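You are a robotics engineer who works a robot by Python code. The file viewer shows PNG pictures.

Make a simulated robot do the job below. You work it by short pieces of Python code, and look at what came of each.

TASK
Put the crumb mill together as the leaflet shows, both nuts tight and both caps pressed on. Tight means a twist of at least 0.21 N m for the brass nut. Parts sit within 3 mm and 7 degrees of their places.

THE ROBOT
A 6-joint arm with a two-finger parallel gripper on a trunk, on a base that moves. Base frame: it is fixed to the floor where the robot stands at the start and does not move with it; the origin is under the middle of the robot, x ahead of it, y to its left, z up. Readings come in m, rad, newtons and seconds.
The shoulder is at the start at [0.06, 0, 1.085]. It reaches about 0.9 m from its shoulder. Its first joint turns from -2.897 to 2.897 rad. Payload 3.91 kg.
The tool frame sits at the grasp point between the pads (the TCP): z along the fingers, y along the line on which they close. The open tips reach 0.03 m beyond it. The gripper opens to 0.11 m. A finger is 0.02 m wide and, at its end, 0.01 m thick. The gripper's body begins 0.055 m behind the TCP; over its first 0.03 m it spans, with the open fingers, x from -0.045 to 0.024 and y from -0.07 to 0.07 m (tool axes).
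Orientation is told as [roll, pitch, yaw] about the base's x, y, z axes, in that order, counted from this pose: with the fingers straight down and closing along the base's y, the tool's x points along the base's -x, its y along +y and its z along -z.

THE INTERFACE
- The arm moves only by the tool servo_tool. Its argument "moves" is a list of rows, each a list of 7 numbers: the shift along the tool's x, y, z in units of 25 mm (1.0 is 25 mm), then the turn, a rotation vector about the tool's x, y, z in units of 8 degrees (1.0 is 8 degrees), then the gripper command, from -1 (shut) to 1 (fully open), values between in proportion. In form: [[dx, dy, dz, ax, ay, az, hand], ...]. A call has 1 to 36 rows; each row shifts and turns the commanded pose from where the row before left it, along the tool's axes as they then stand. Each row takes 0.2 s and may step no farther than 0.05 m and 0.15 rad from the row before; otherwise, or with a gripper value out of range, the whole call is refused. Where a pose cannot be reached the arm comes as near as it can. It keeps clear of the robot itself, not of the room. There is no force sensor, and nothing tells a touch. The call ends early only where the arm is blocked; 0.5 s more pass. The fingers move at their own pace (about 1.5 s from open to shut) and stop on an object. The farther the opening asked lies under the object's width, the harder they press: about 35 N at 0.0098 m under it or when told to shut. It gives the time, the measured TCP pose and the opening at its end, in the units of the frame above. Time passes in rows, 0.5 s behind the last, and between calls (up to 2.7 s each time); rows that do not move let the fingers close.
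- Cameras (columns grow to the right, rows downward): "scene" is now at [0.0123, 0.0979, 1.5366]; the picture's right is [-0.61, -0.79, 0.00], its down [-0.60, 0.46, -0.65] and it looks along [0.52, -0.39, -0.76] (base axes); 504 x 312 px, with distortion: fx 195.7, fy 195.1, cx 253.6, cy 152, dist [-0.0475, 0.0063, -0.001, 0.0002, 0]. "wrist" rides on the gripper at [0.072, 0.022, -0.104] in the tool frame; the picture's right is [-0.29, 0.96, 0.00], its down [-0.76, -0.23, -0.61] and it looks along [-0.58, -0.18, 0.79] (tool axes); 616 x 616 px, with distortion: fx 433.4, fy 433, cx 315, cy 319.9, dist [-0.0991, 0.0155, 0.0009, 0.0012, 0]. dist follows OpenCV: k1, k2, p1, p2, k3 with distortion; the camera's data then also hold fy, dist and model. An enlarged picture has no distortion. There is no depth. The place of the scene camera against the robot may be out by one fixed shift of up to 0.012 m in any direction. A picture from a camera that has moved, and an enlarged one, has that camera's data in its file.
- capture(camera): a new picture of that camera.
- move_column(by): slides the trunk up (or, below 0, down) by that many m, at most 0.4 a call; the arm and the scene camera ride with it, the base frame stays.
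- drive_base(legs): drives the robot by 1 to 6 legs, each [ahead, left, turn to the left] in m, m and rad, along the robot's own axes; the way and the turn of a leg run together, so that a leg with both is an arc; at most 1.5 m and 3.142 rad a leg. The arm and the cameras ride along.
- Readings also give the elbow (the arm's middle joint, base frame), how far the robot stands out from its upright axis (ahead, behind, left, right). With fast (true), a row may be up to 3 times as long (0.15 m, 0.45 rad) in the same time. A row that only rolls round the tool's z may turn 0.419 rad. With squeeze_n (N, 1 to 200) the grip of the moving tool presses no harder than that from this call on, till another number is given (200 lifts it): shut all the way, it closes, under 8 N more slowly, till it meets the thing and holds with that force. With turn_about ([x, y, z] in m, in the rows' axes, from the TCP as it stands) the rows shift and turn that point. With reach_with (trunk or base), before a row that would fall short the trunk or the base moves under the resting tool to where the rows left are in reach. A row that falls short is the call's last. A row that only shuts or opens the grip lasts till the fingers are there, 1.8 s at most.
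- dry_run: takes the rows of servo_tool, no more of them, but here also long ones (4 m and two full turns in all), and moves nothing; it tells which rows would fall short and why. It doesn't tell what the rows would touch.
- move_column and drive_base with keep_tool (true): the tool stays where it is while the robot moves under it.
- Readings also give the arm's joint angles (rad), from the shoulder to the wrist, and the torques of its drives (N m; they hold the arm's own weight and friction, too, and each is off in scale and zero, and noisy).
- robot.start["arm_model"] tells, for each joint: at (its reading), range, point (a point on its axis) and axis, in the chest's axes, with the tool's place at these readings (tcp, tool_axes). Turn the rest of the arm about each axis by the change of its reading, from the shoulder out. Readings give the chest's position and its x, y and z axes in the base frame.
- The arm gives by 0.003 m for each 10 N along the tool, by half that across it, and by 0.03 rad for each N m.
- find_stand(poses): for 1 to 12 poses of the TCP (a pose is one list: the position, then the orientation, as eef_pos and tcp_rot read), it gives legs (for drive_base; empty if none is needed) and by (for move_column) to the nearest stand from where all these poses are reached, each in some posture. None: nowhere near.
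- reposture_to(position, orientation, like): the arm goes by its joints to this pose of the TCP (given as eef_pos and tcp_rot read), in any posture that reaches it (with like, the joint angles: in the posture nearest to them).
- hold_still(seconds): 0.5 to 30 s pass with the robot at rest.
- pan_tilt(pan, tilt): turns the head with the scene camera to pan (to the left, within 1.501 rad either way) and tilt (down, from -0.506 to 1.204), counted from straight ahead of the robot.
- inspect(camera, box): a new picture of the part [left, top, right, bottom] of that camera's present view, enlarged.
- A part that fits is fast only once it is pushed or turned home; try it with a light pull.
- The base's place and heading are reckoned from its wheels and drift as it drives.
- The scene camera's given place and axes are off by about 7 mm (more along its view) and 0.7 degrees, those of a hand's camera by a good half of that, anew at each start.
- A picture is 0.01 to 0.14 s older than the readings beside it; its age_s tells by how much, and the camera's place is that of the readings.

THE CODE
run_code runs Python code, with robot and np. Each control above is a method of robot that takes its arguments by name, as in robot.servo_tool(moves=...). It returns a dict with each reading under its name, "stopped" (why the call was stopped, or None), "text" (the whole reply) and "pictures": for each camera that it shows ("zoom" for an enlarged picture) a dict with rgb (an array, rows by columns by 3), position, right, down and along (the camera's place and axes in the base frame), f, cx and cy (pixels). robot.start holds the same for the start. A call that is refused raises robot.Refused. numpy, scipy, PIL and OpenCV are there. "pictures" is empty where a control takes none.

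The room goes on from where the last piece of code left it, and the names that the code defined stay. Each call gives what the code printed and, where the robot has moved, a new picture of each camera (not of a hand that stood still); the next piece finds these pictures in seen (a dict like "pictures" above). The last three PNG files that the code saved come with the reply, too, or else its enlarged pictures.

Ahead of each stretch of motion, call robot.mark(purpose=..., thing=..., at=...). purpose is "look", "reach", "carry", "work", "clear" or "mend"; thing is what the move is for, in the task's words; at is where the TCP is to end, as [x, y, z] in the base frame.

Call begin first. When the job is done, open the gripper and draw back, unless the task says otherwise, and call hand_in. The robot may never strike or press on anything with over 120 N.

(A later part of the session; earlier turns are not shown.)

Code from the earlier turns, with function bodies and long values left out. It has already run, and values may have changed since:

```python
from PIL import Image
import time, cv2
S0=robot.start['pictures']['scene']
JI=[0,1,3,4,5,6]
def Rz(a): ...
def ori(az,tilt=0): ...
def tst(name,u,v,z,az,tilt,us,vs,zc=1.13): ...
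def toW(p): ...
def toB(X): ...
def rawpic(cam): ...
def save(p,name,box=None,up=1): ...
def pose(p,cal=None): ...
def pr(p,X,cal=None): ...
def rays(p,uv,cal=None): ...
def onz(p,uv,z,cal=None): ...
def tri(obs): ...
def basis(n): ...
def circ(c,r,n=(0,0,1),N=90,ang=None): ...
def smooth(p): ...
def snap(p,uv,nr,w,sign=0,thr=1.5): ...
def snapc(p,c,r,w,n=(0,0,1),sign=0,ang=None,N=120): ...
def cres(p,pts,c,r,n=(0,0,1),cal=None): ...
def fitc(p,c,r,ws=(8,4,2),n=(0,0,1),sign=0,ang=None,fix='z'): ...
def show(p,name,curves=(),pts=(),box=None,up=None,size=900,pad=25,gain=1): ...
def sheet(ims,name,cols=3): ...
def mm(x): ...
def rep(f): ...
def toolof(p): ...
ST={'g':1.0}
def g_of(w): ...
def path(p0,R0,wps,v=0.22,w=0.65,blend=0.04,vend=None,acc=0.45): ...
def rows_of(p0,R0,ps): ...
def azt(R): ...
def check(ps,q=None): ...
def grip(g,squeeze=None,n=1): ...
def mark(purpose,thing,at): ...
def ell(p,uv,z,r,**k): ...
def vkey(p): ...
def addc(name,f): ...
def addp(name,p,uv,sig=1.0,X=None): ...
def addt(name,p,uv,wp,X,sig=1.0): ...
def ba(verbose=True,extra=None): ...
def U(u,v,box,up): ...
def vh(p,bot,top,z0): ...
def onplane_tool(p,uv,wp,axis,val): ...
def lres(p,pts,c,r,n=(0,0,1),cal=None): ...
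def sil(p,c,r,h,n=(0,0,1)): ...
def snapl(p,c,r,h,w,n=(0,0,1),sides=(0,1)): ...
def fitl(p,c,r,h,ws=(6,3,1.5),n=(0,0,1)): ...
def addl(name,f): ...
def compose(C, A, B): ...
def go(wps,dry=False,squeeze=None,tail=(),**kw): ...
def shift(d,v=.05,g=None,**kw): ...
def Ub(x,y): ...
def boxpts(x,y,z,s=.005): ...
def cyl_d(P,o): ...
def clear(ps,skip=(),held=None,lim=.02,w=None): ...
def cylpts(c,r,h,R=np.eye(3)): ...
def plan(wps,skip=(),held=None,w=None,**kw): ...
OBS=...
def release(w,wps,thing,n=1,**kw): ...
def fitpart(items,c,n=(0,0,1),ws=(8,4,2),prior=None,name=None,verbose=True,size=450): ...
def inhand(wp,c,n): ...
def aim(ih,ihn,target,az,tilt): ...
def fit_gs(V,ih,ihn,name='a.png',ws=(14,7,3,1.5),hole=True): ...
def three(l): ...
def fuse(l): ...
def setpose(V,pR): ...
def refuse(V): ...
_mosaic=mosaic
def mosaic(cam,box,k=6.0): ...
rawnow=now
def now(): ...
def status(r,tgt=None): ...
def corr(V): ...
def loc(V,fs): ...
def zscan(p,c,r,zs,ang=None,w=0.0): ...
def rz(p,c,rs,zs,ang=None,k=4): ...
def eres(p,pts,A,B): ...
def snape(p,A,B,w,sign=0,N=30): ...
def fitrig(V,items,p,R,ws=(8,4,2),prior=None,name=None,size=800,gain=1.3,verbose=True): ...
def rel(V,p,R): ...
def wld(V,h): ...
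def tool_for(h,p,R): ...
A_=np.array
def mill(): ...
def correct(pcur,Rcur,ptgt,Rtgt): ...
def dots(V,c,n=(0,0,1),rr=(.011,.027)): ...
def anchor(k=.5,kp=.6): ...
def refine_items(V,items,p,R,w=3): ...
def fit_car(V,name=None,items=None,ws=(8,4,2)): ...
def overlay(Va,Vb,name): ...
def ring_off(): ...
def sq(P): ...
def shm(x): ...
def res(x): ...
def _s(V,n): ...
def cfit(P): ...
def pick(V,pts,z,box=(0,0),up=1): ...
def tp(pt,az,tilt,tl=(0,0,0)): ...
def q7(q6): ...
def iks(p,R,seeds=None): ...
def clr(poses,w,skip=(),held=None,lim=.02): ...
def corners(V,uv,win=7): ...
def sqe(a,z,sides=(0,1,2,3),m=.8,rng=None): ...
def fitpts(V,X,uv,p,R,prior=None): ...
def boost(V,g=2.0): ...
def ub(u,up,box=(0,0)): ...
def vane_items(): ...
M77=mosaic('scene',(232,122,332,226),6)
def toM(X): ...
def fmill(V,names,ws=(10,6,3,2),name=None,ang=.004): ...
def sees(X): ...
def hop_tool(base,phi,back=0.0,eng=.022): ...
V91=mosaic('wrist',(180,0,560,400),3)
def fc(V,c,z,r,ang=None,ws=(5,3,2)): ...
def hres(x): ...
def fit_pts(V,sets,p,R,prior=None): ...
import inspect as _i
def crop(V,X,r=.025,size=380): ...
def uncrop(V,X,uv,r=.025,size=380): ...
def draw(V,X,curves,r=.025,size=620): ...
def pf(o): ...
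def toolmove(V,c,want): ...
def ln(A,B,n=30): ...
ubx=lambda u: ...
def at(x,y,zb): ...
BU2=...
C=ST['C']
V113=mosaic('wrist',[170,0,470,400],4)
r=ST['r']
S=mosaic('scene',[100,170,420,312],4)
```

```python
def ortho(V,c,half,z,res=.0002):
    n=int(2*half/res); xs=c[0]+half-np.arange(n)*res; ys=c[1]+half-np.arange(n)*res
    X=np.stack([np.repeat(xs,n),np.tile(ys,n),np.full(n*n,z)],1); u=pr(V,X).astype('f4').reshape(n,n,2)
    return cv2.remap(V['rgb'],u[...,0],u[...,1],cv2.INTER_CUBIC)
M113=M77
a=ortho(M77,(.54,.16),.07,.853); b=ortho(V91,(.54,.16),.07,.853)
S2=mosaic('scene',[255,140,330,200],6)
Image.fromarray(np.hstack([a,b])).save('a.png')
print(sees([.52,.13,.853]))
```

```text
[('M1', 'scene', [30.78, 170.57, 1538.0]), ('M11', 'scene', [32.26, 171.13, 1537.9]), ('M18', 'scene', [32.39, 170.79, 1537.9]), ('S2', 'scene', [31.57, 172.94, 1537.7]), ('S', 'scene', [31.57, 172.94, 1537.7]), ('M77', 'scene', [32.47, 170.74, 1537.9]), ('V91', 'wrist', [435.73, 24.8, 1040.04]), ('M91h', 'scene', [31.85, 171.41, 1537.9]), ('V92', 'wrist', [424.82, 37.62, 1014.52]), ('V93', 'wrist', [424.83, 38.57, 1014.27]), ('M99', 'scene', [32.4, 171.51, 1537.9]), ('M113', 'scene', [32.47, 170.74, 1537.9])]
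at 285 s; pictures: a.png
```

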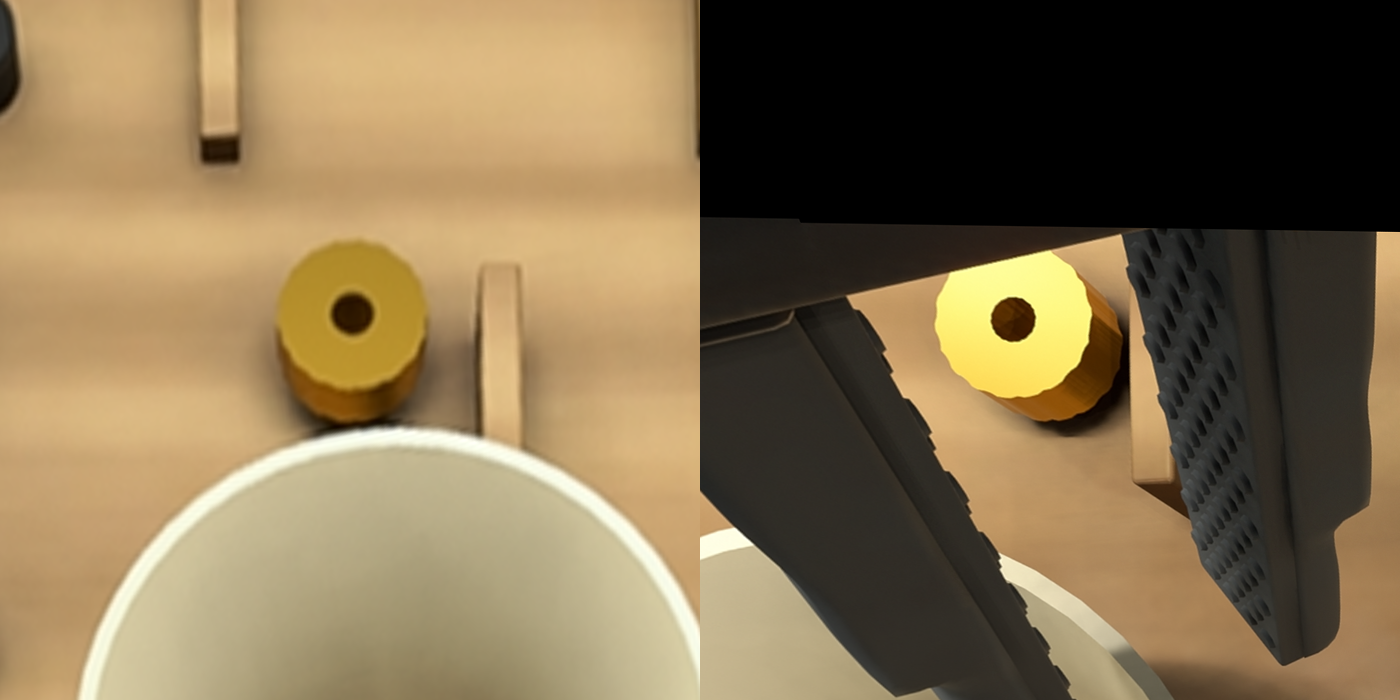

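```python
for i,x in enumerate(np.arange(.505,.552,.006)): OBS['railB%d'%i]=(x,.130,.0045,0,.869)
for i,x in enumerate(np.arange(.582,.625,.006)): OBS['railC%d'%i]=(x,.186,.0045,0,.855)
C=ST['C']; Rb=ori(272); nB=A_([.5401,.1597,.8625])
wps=[(C[0]+[0,0,.058],C[1],None),(A_([.51,.33,1.118]),Rb,None),(A_([nB[0],nB[1],.99]),Rb,None),(A_([nB[0],nB[1],.903]),Rb,None)]
plan(wps,w=.044,blend=.035)
```

```text
14 rows
[[-0.83  0.95  0.67  0.    1.52 -0.75  0.    0.03]
 [-0.83  0.93  0.61  0.    1.59 -0.75  0.    0.07]
 [-0.8   0.89  0.63  0.    1.62 -0.78  0.    0.04]
 [-0.74  0.82  0.75  0.    1.57 -0.85  0.    0.12]
 [-0.68  0.77  0.84  0.    1.53 -0.92  0.    0.1 ]
 [-0.61  0.73  0.94  0.    1.47 -0.99  0.    0.1 ]
 [-0.55  0.7   1.05  0.    1.38 -1.05  0.    0.11]
 [-0.49  0.7   1.15  0.    1.3  -1.11  0.    0.09]
 [-0.43  0.7   1.22  0.    1.22 -1.17  0.    0.08]
 [-0.37  0.71  1.28  0.    1.15 -1.24  0.    0.07]
 [-0.33  0.75  1.33  0.    1.07 -1.28  0.    0.08]
 [-0.32  0.81  1.35  0.    0.98 -1.29  0.    0.09]
 [-0.32  0.86  1.36  0.    0.92 -1.29  0.    0.06]
 [-0.32  0.87  1.37  0.    0.9  -1.29  0.    0.02]] max err/step 0.0 0.12
every row is in reach
clearance mm: {'bushM/finger': (9.3, 0.0), 'nutB/finger': (12.5, 0.97), 'shaft/finger': (14.6, 0.0), 'railB1/finger': (14.7, 0.97), 'bar6/finger': (14.7, 0.0), 'railB2/finger': (14.9, 0.97), 'bar5/finger': (14.9, 0.0), 'railB0/finger': (15.0, 0.97), 'bar7/finger': (15.0, 0.0), 'railB3/finger': (15.5, 0.97), 'railB4/finger': (17.6, 0.97), 'bar4/finger': (19.0, 0.0), 'bar8/finger': (19.7, 0.0)}
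at 285 s; pictures: scene, wrist
```

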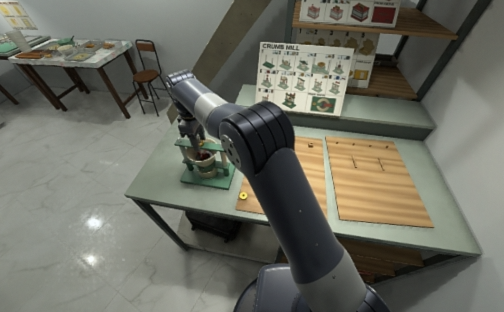

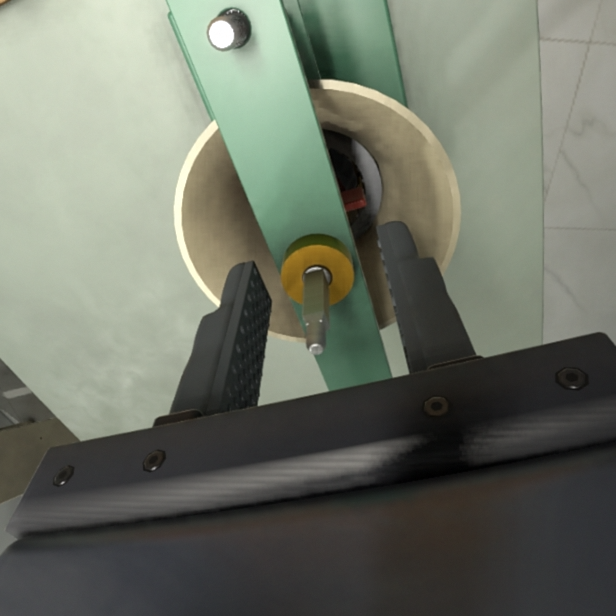

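```python
mark('reach','brass nut',A_([nB[0],nB[1],.884]))
go(wps,blend=.035)
V114=mosaic('wrist',[200,100,440,380],4); save(V114,'a.png')
c,r=pf(fitc(V114,nB,.0042,ws=(20,10,6,3,2),fix='z'))
c2,r2=pf(fitc(V114,c,.0148,ws=(12,8),fix='z'))
print('rel',mm(rel(V114,c,np.eye(3))[0]))
```

```text
t=288.1 stop=None tcp=[540.32, 159.91, 900.61] az/tilt/roll=[272.05, 0.17, 0.0] open=44.1 meas-cmd=[0.22, 0.21, -2.39] [-0.17, -0.0, 0.05]
   q [-0.323, 0.88, 1.367, -0.003, 0.895, -1.281] tau [0.89, -18.95, -6.65, -0.03, 0.0, 0.0] chest z 1.0856
[540.46, 159.29, 862.5] r 4.29 frac 0.95 rms 0.42
[540.36, 159.29, 862.5] r 14.63 frac 0.45 rms 0.61
rel [0.5, -0.11, 38.11]
at 288 s; pictures: scene, wrist, a.png
```

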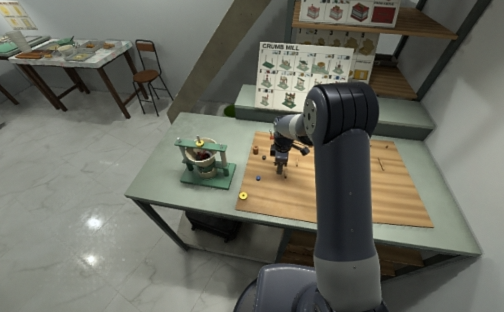

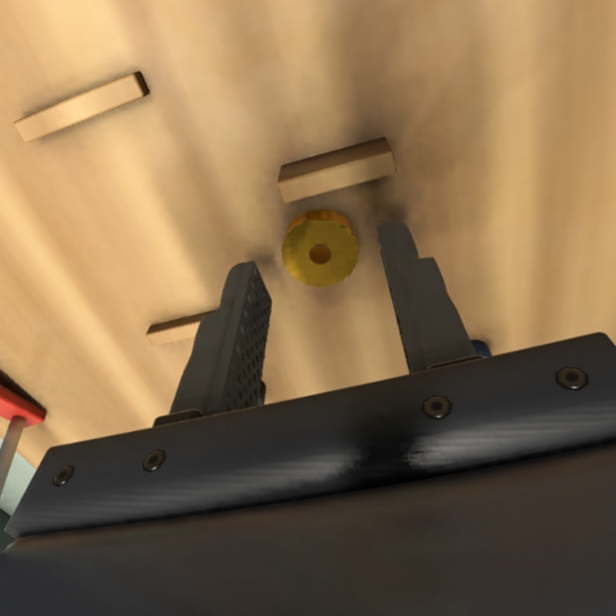

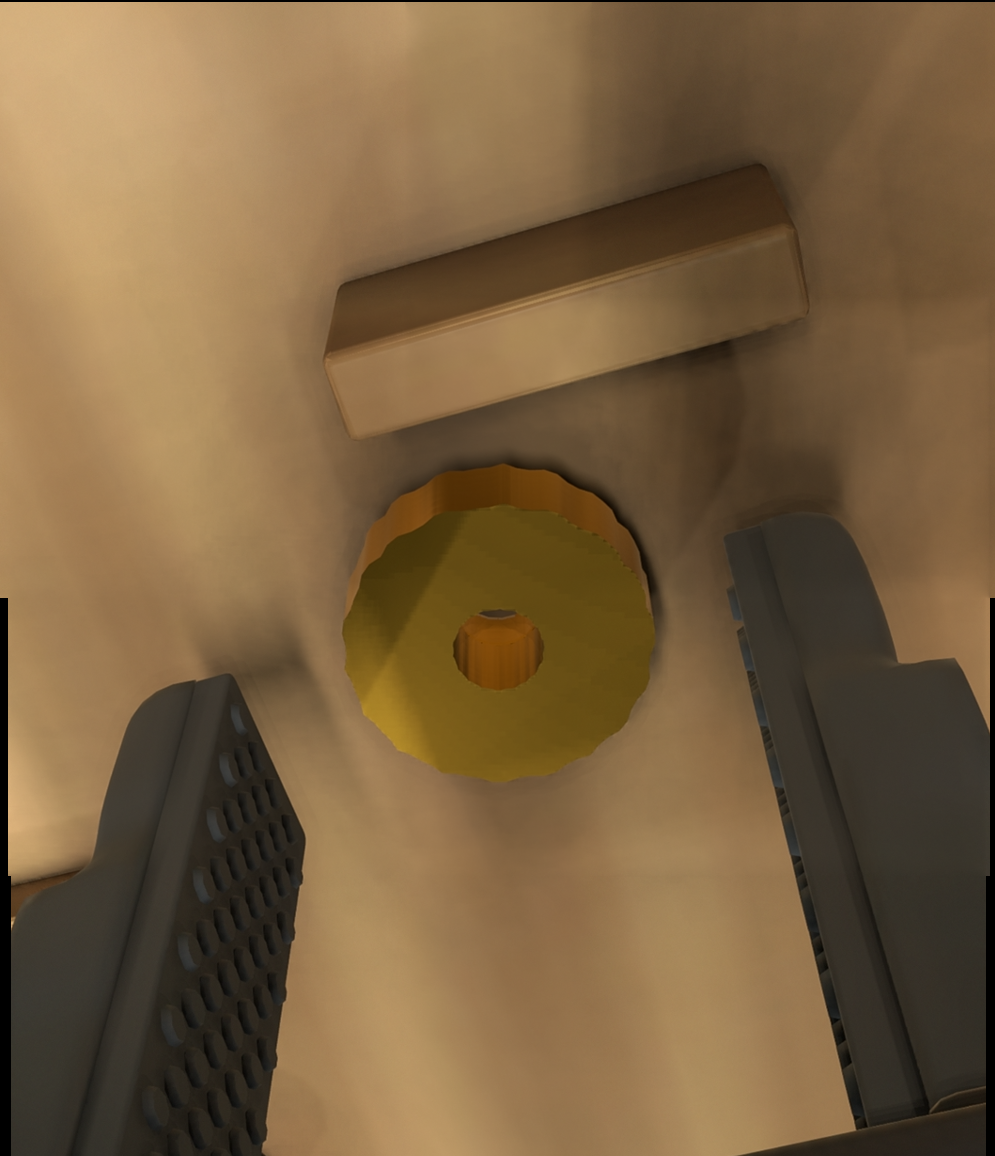

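```python
from scipy.ndimage import map_coordinates, gaussian_filter1d
def polar(V,c,r0,r1,n=720,m=120,Rn=np.eye(3)):
    a=np.radians(np.arange(n)*360/n); rs=np.linspace(r0,r1,m)
    X=A_(c)+(np.stack([np.outer(rs,np.cos(a)),np.outer(rs,np.sin(a)),np.zeros((m,n))],-1).reshape(-1,3))@Rn.T
    u=pr(V,X).astype('f4').reshape(m,n,2); return cv2.remap(V['rgb'],u[...,0],u[...,1],cv2.INTER_CUBIC),rs
im,rs=polar(V114,c,.013,.017,n=1800,m=160)
Image.fromarray(np.clip(im*1.6,0,255).astype('u1')).save('a.png')
Image.fromarray(np.clip(ortho(V114,c,.02,.8625,.00004)*1.5,0,255).astype('u1')).save('b.png')
```

```text
at 288 s; pictures: a.png, b.png
```

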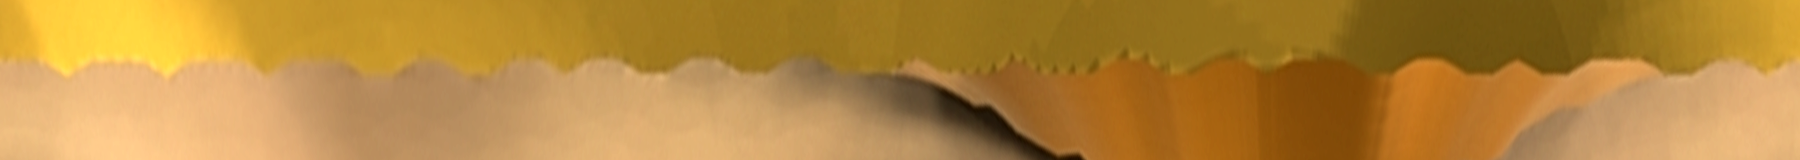

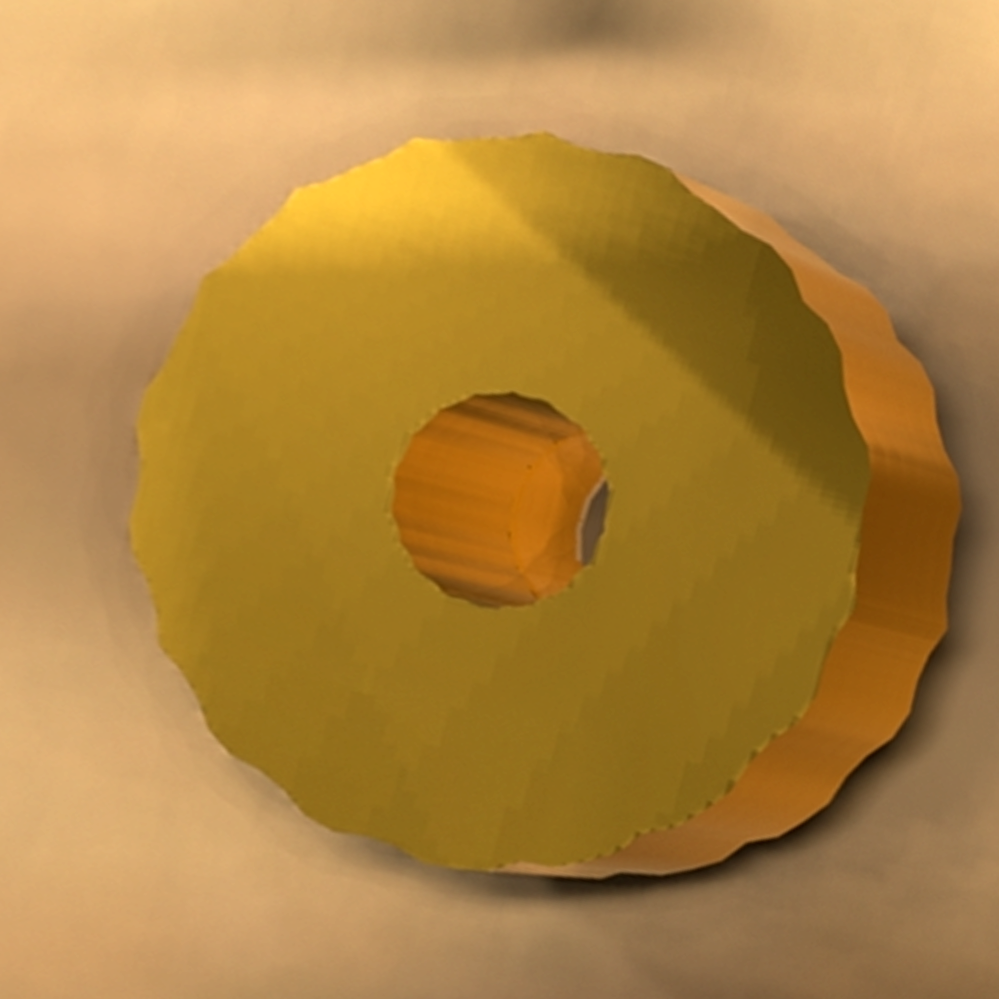

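```python
cn=onz(V114,pr(V114,c)[0],.8619)
d=toolmove(V114,cn,[0,-.0003,.0195]); print(mm(d))
C=ST['C']; go([(C[0]+[d[0],d[1],d[2]*.5],C[1],g_of(.039),.05),(C[0]+d,C[1],g_of(.037),.04)],blend=.003,tail=[g_of(.019)])
V115=mosaic('wrist',[230,170,420,360],4)
c,r=pf(fitc(V115,cn,.0043,ws=(20,10,6,3,2),fix='r'))
print('rel',mm(rel(V115,c,np.eye(3))[0]))
Image.fromarray(np.clip(ortho(V115,c,.02,c[2],.00004)*1.5,0,255).astype('u1')).save('b.png')
im,rs=polar(V115,c,.013,.017,n=1800,m=160)
Image.fromarray(np.clip(im*1.6,0,255).astype('u1')).save('a.png')
```

```text
[-0.09, -0.24, -19.21]
t=289.4 stop=None tcp=[540.98, 158.89, 882.07] az/tilt/roll=[271.99, 0.28, 0.18] open=27.3 meas-cmd=[0.97, -0.57, -1.72] [-0.29, 0.17, -0.01]
   q [-0.321, 0.918, 1.365, -0.005, 0.862, -1.281] tau [1.17, -19.76, -6.76, -0.05, 0.03, -0.03] chest z 1.0856
[540.95, 158.7, 861.99] r 4.30 frac 0.97 rms 0.47
rel [0.09, -0.03, 20.08]
at 289 s; pictures: scene, wrist, b.png, a.png
```

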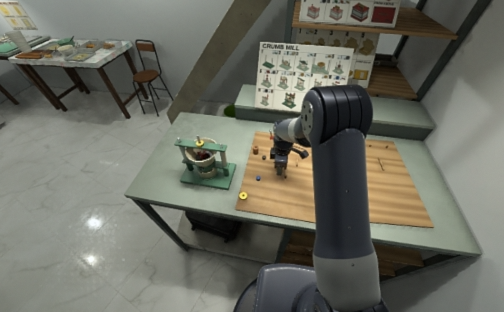

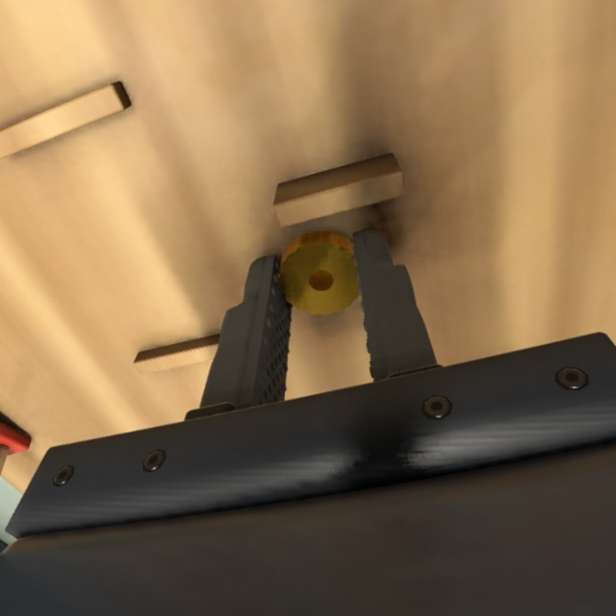

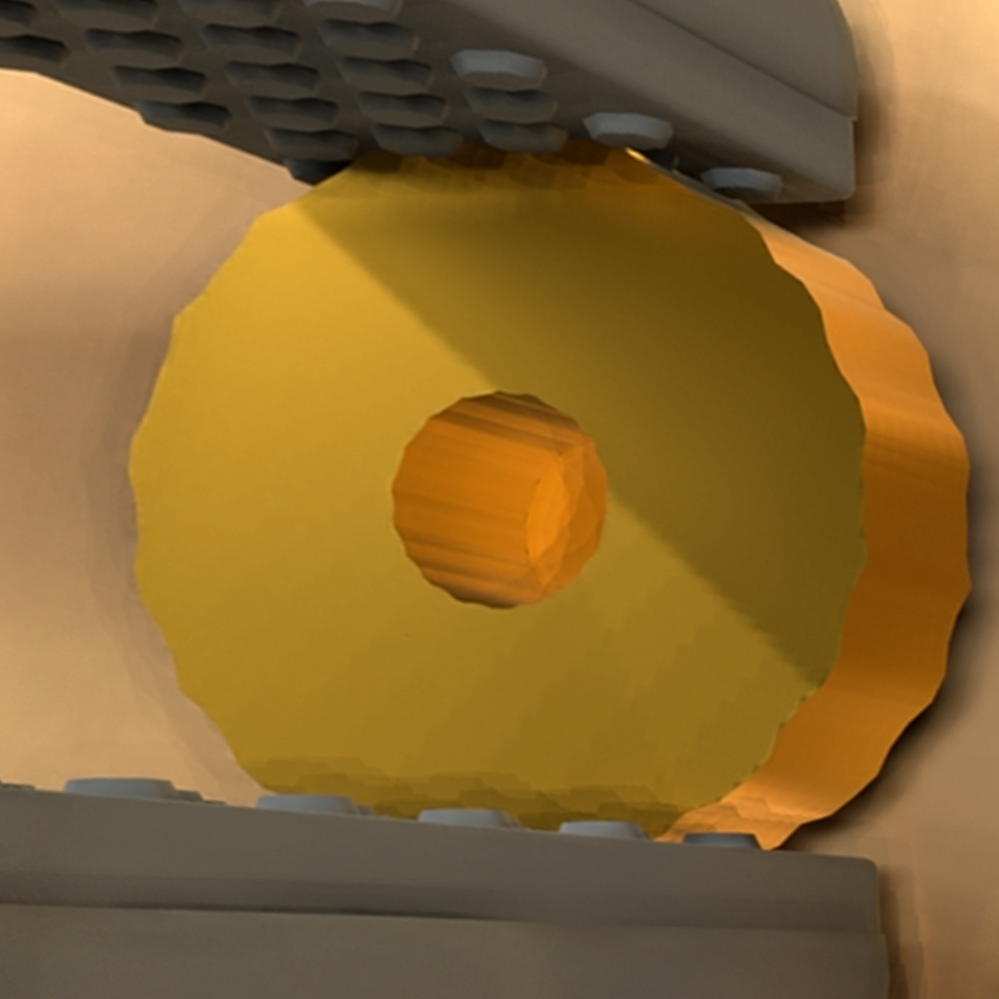

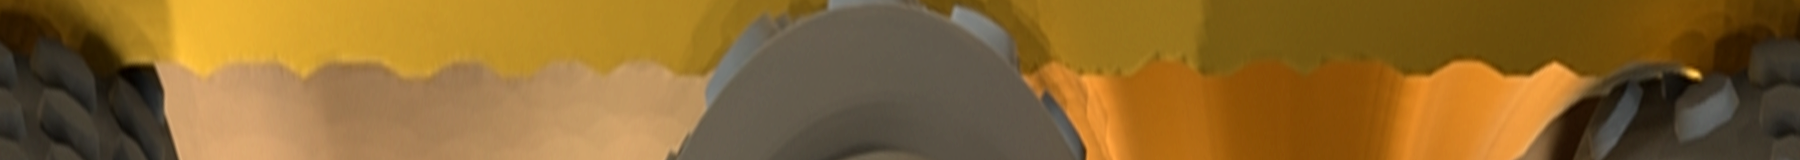

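```python
H=rel(V115,c,np.eye(3)); del OBS['nutB']
anchor(kp=.5); C=ST['C']
tR=A_([.47557,.37485,1.0434]); NH=.0164
Rn=Rz(388-272); Pt,Rt=tool_for(H,tR+[0,0,NH+.004],Rn); print(mm(Pt),azt(Rt))
wps=[(C[0]+[0,0,.05],C[1],None),(A_([.525,.225,1.07]),ori(320),None),(A_([.49,.335,1.112]),ori(368),None),(Pt+[0,0,.016],Rt,None),(Pt,Rt,None,.05)]
plan(wps,w=.028,blend=.03)
```

```text
[475.39, 374.8, 1083.88] (np.float64(27.99), np.float64(0.28), np.float64(0.18))
21 rows
[[-0.32  0.9   1.37 -0.    0.88 -1.28  0.    0.02]
 [-0.33  0.8   1.35 -0.    0.99 -1.35  0.    0.07]
 [-0.37  0.74  1.31 -0.    1.09 -1.57  0.    0.11]
 [-0.41  0.69  1.25 -0.    1.2  -1.78  0.    0.11]
 [-0.45  0.66  1.18  0.    1.3  -1.99  0.    0.1 ]
 [-0.52  0.66  1.13  0.    1.35 -2.18  0.    0.09]
 [-0.58  0.67  1.07  0.    1.39 -2.36  0.    0.09]
 [-0.64  0.69  1.    0.    1.44 -2.55  0.    0.09]
 [-0.7   0.72  0.96 -0.    1.46 -2.75  0.    0.1 ]
 [-0.74  0.75  0.94 -0.    1.45 -2.89  0.    0.05]
 [-0.74  0.76  0.96 -0.    1.41 -2.89  0.    0.02]] max err/step 0.0 0.11
every row is in reach
clearance mm: {'rodR/finger': (13.3, 0.96), 'railB2/finger': (13.8, 0.0), 'railB3/finger': (14.0, 0.0), 'railB4/finger': (14.2, 0.0), 'railB1/finger': (14.7, 0.0), 'railB5/finger': (15.8, 0.0), 'railB7/finger': (16.6, 0.0), 'railB0/finger': (17.3, 0.0), 'railB6/finger': (18.9, 0.0), 'table/finger': (19.2, 0.0)}
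at 289 s; pictures: scene, wrist
```

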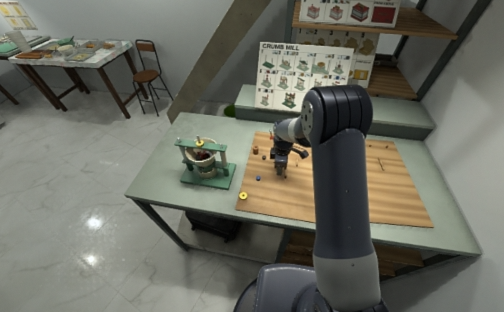

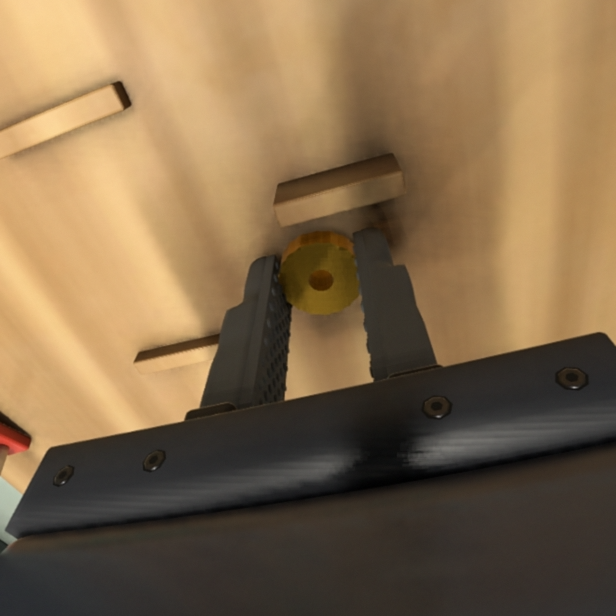

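```python
mark('carry','brass nut',Pt-[0,0,.012])
go(wps,blend=.03)
V116=mosaic('wrist',[120,60,600,400],3.5); save(V116,'a.png')
M116=mosaic('scene',[185,115,260,185],6); save(M116,'b.png',up=3)
```

```text
t=294.0 stop=None tcp=[474.23, 375.36, 1082.81] az/tilt/roll=[27.85, 0.51, -0.13] open=27.2 meas-cmd=[-1.16, 0.56, -1.07] [0.38, -0.06, -0.14]
   q [-0.737, 0.756, 0.97, 0.0, 1.405, -2.892] tau [1.2, -19.62, -9.73, 0.01, -0.13, 0.02] chest z 1.0856
at 294 s; pictures: scene, wrist, a.png, b.png
```

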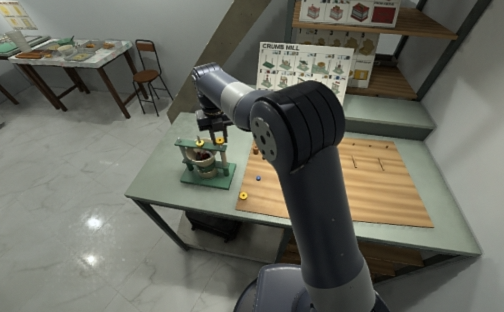

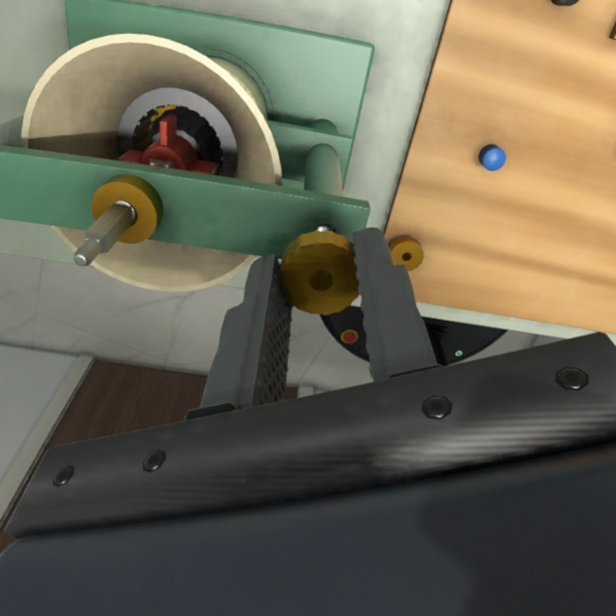

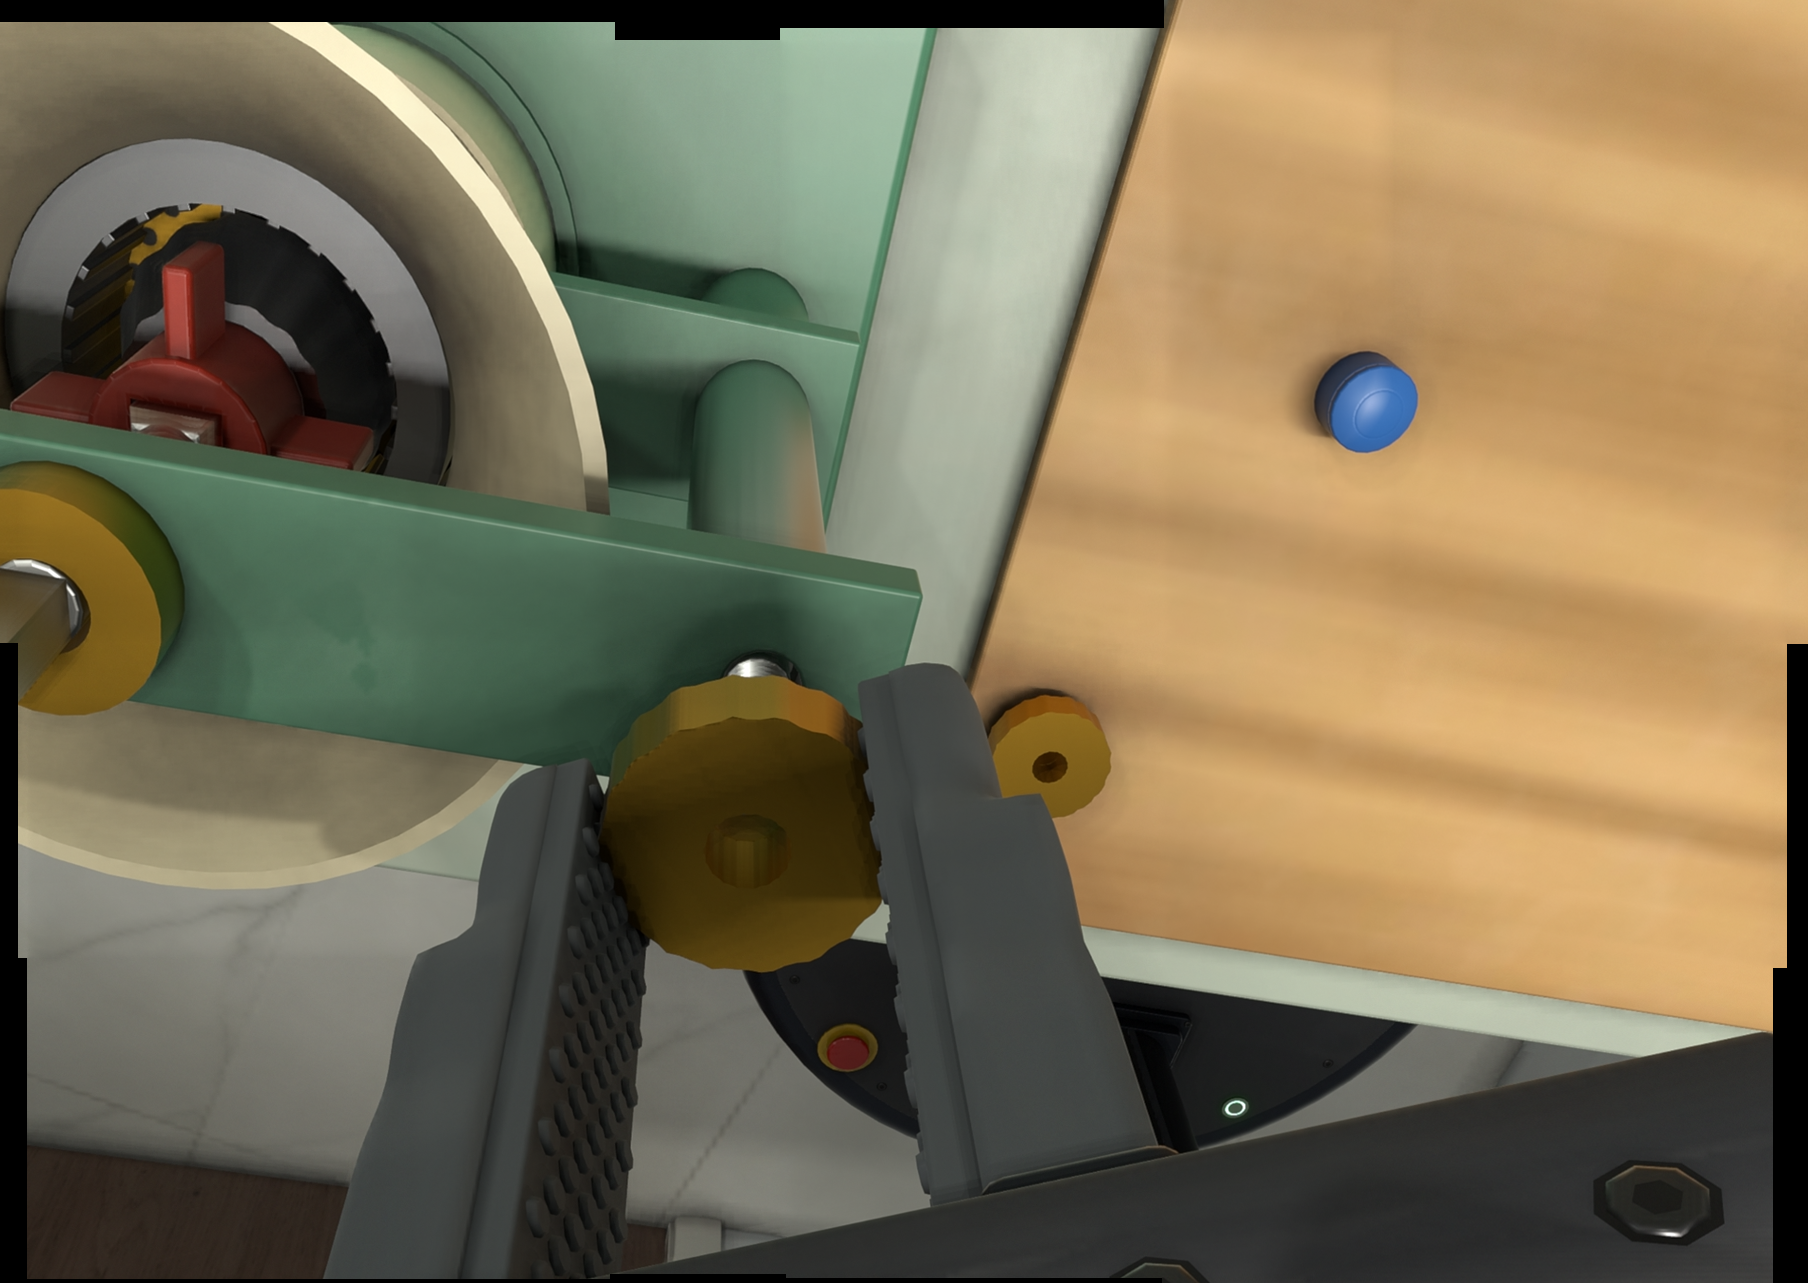

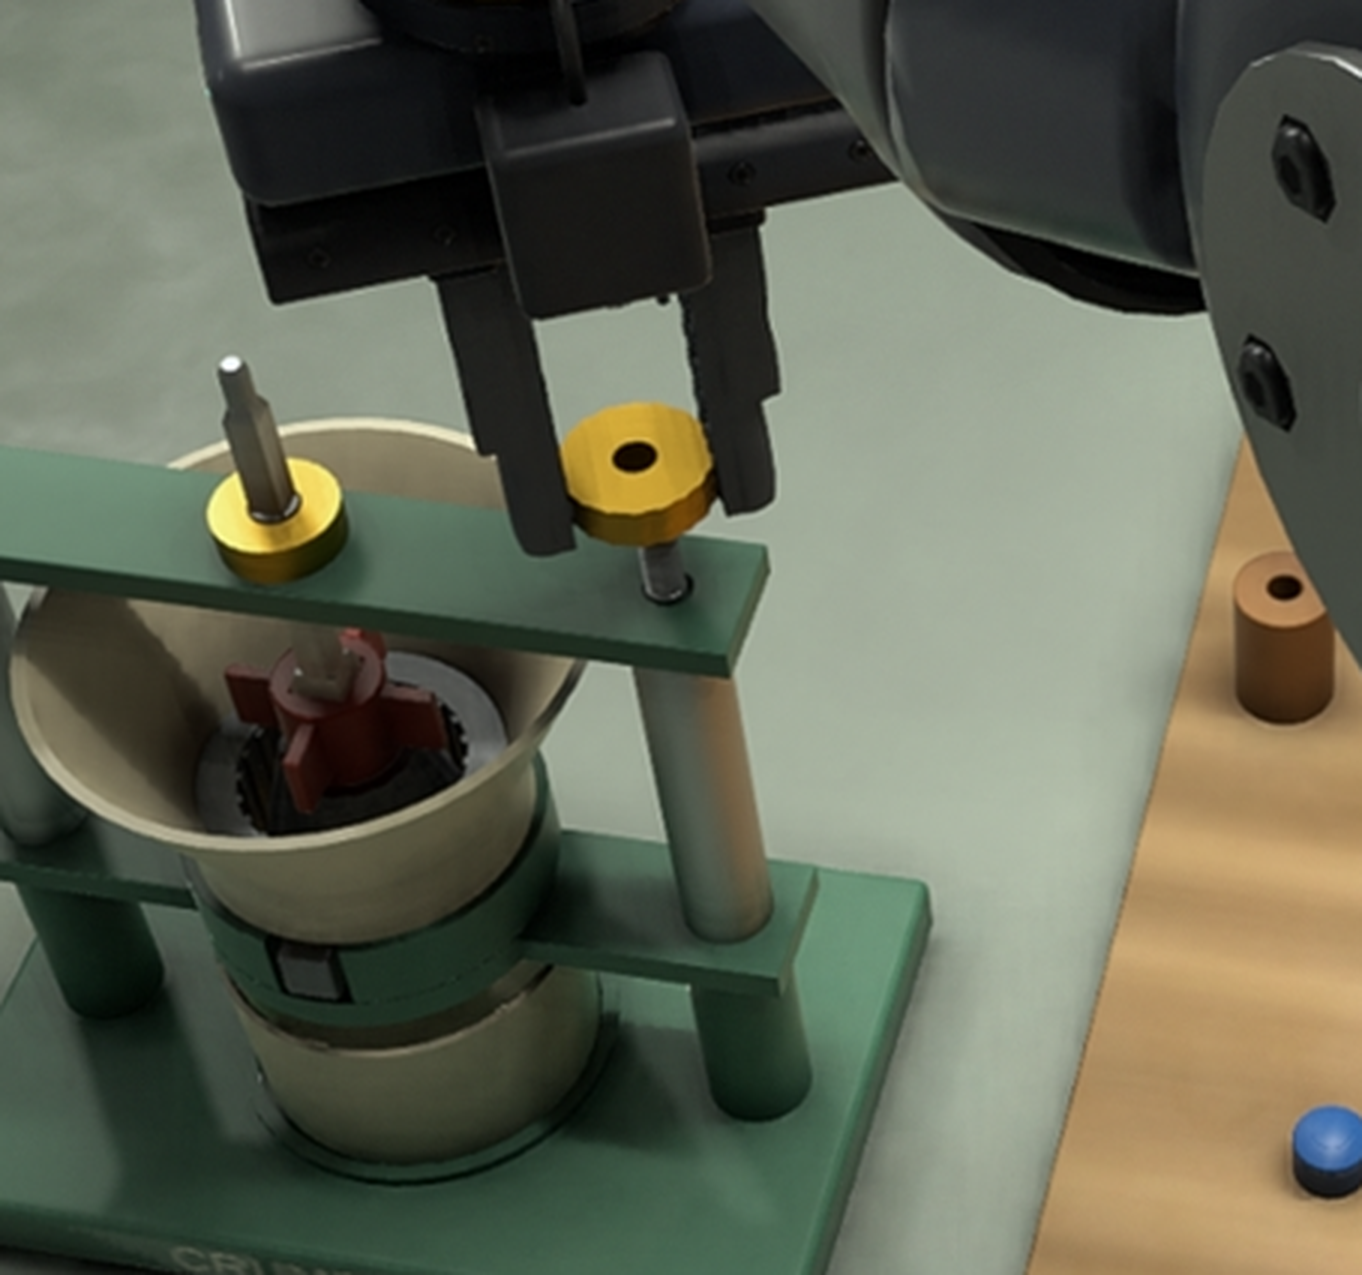

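```python
V116=mosaic('wrist',[10,10,450,340],4)
cn,_=pf(fitc(V116,wld(V116,H)[0],.0043,ws=(6,3,2),fix='r')); print('nut by H',mm(wld(V116,H)[0]))
overlay(V115,V116,'c.png'); save(np.array(Image.open('c.png')),'c.png',(1200,900,1700,1400),2)
ch,_=pf(fitc(V116,A_([.4751,.4551,.9997]),.0602,ws=(16,10,6,3),fix='r'))
cb,_=pf(fitc(V116,A_([.4746,.4543,1.0355]),.01293,ws=(16,10,6,3),fix='r'))
BAR3=[('e',A_([-.094,-.015,-.0074]),A_([.03,-.015,-.0074]),0),('e',A_([-.06,.015,-.0006]),A_([-.02,.015,-.0006]),0),('e',A_([.02,.015,-.0006]),A_([.05,.015,-.0006]),0),('e',A_([-.096,-.014,-.0006]),A_([-.096,-.006,-.0006]),0),('c',A_([0,0,.009]),.01293,0,None)]
pb,Rb_=fitrig(V116,BAR3,A_([.4746,.4546,1.0264]),Rz(90.65),ws=(12,8,4,3,2),prior=[.002,.002,.001]+[.005]*3,name='a.png',size=1400)[:2]
print('hole R',mm(pb+Rb_@[-.08,0,0]))
# scene
cs,_=pf(fitc(M116,cn,.0043,ws=(6,3,2),fix='z')); pf(fitc(M116,cn,.0147,ws=(6,3),fix='z'))
pf(fitc(M116,A_([.4746,.4543,1.0355]),.01293,ws=(6,3,2),fix='z'))
print(fitl(M116,A_([.47557,.37485,1.028]),.004,np.linspace(0,.008,8)).__class__)
```

```text
[474.2, 375.54, 1062.37] r 4.30 frac 0.94 rms 0.45
nut by H [474.43, 375.55, 1062.73]
[473.47, 454.62, 999.25] r 60.20 frac 0.78 rms 0.38
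[473.59, 453.73, 1035.28] r 12.93 frac 0.87 rms 0.31
rig [473.5, 453.79, 1026.25] yaw 90.59 lean [ 0.31 -0.21] [(29, 1.0, -0.3), (27, 0.96, 0.1), (29, 1.0, 0.1), (30, 1.0, -0.0), (62, 1.0, -0.1)]
hole R [474.32, 373.8, 1025.96]
[475.23, 376.14, 1062.37] r 3.96 frac 1.00 rms 0.05
[475.03, 375.99, 1062.37] r 14.72 frac 0.76 rms 0.24
[474.31, 454.15, 1035.5] r 13.02 frac 0.92 rms 0.15
<class 'dict'>
at 294 s; pictures: c.png, a.png
```

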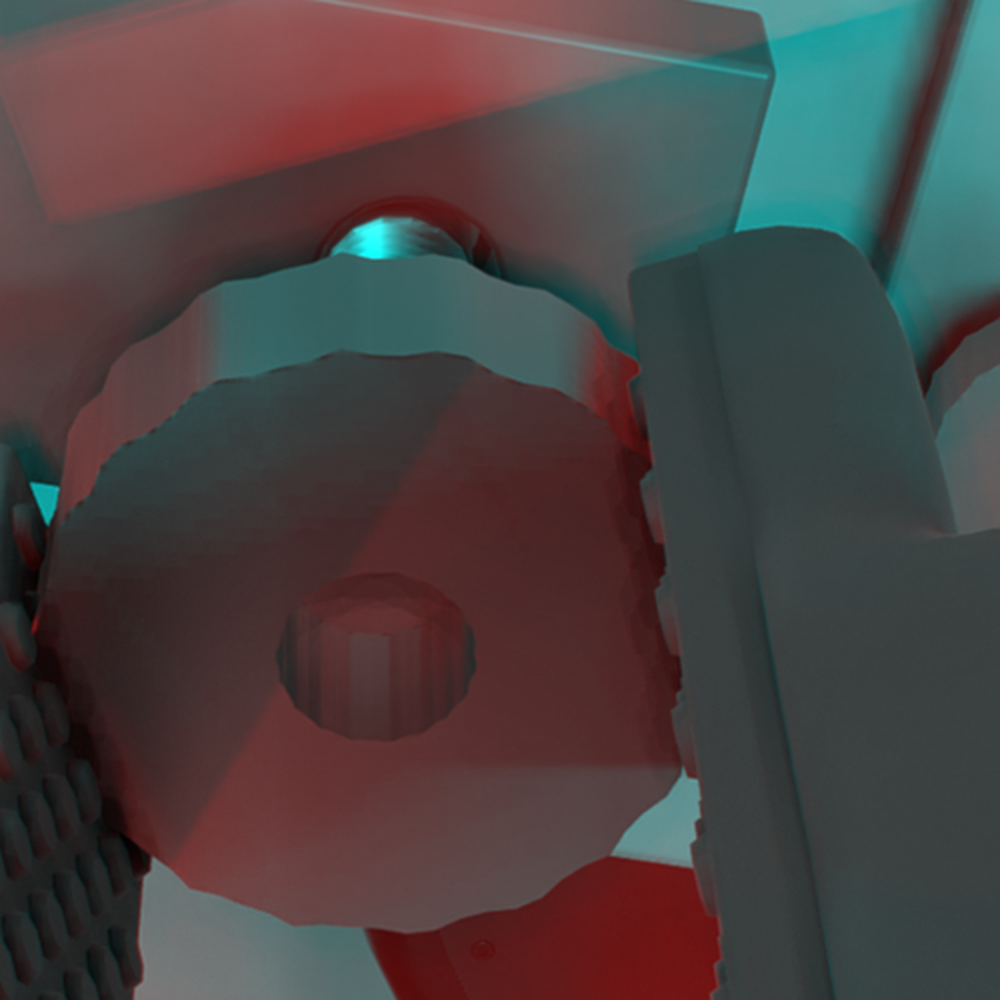

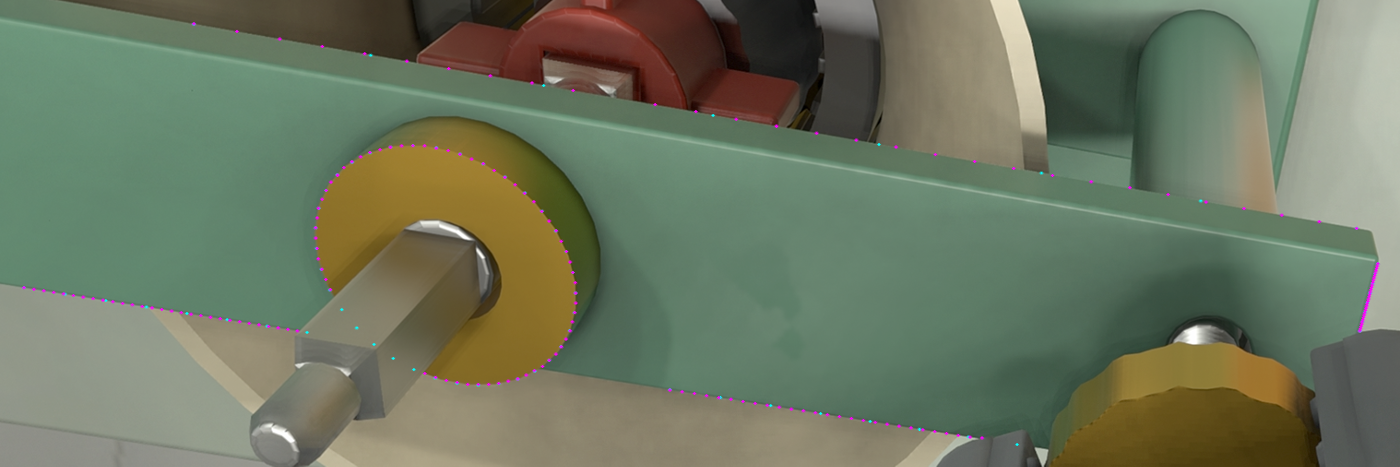

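```python
def load():
    r=ST['r']; t=np.array(r['joint torques'])[JI]; p,R=now(); return t,(p-ST['C'][0])
C=ST['C']; Rv=ori(388,0.1)
# keep the nut upright: command the orientation it had at the grasp
go([(C[0]+[.0006,-.00125,-.001],C[1],None,.01),(C[0]+[.0006,-.00125,-.0075],C[1],None,.015)],blend=.0005)
V117=mosaic('wrist',[230,170,420,360],4); overlay(V115,V117,'a.png')
M117=mosaic('scene',[195,120,245,160],6); save(M117,'b.png',up=4)
```

```text
t=295.1 stop=None tcp=[474.96, 373.71, 1075.63] az/tilt/roll=[27.84, 0.45, -0.11] open=27.2 meas-cmd=[-1.03, 0.17, -0.75] [0.34, -0.01, -0.16]
   q [-0.733, 0.759, 0.986, 0.0, 1.386, -2.894] tau [0.86, -18.91, -9.81, -0.02, -0.05, -0.03] chest z 1.0856
at 295 s; pictures: scene, wrist, a.png, b.png
```

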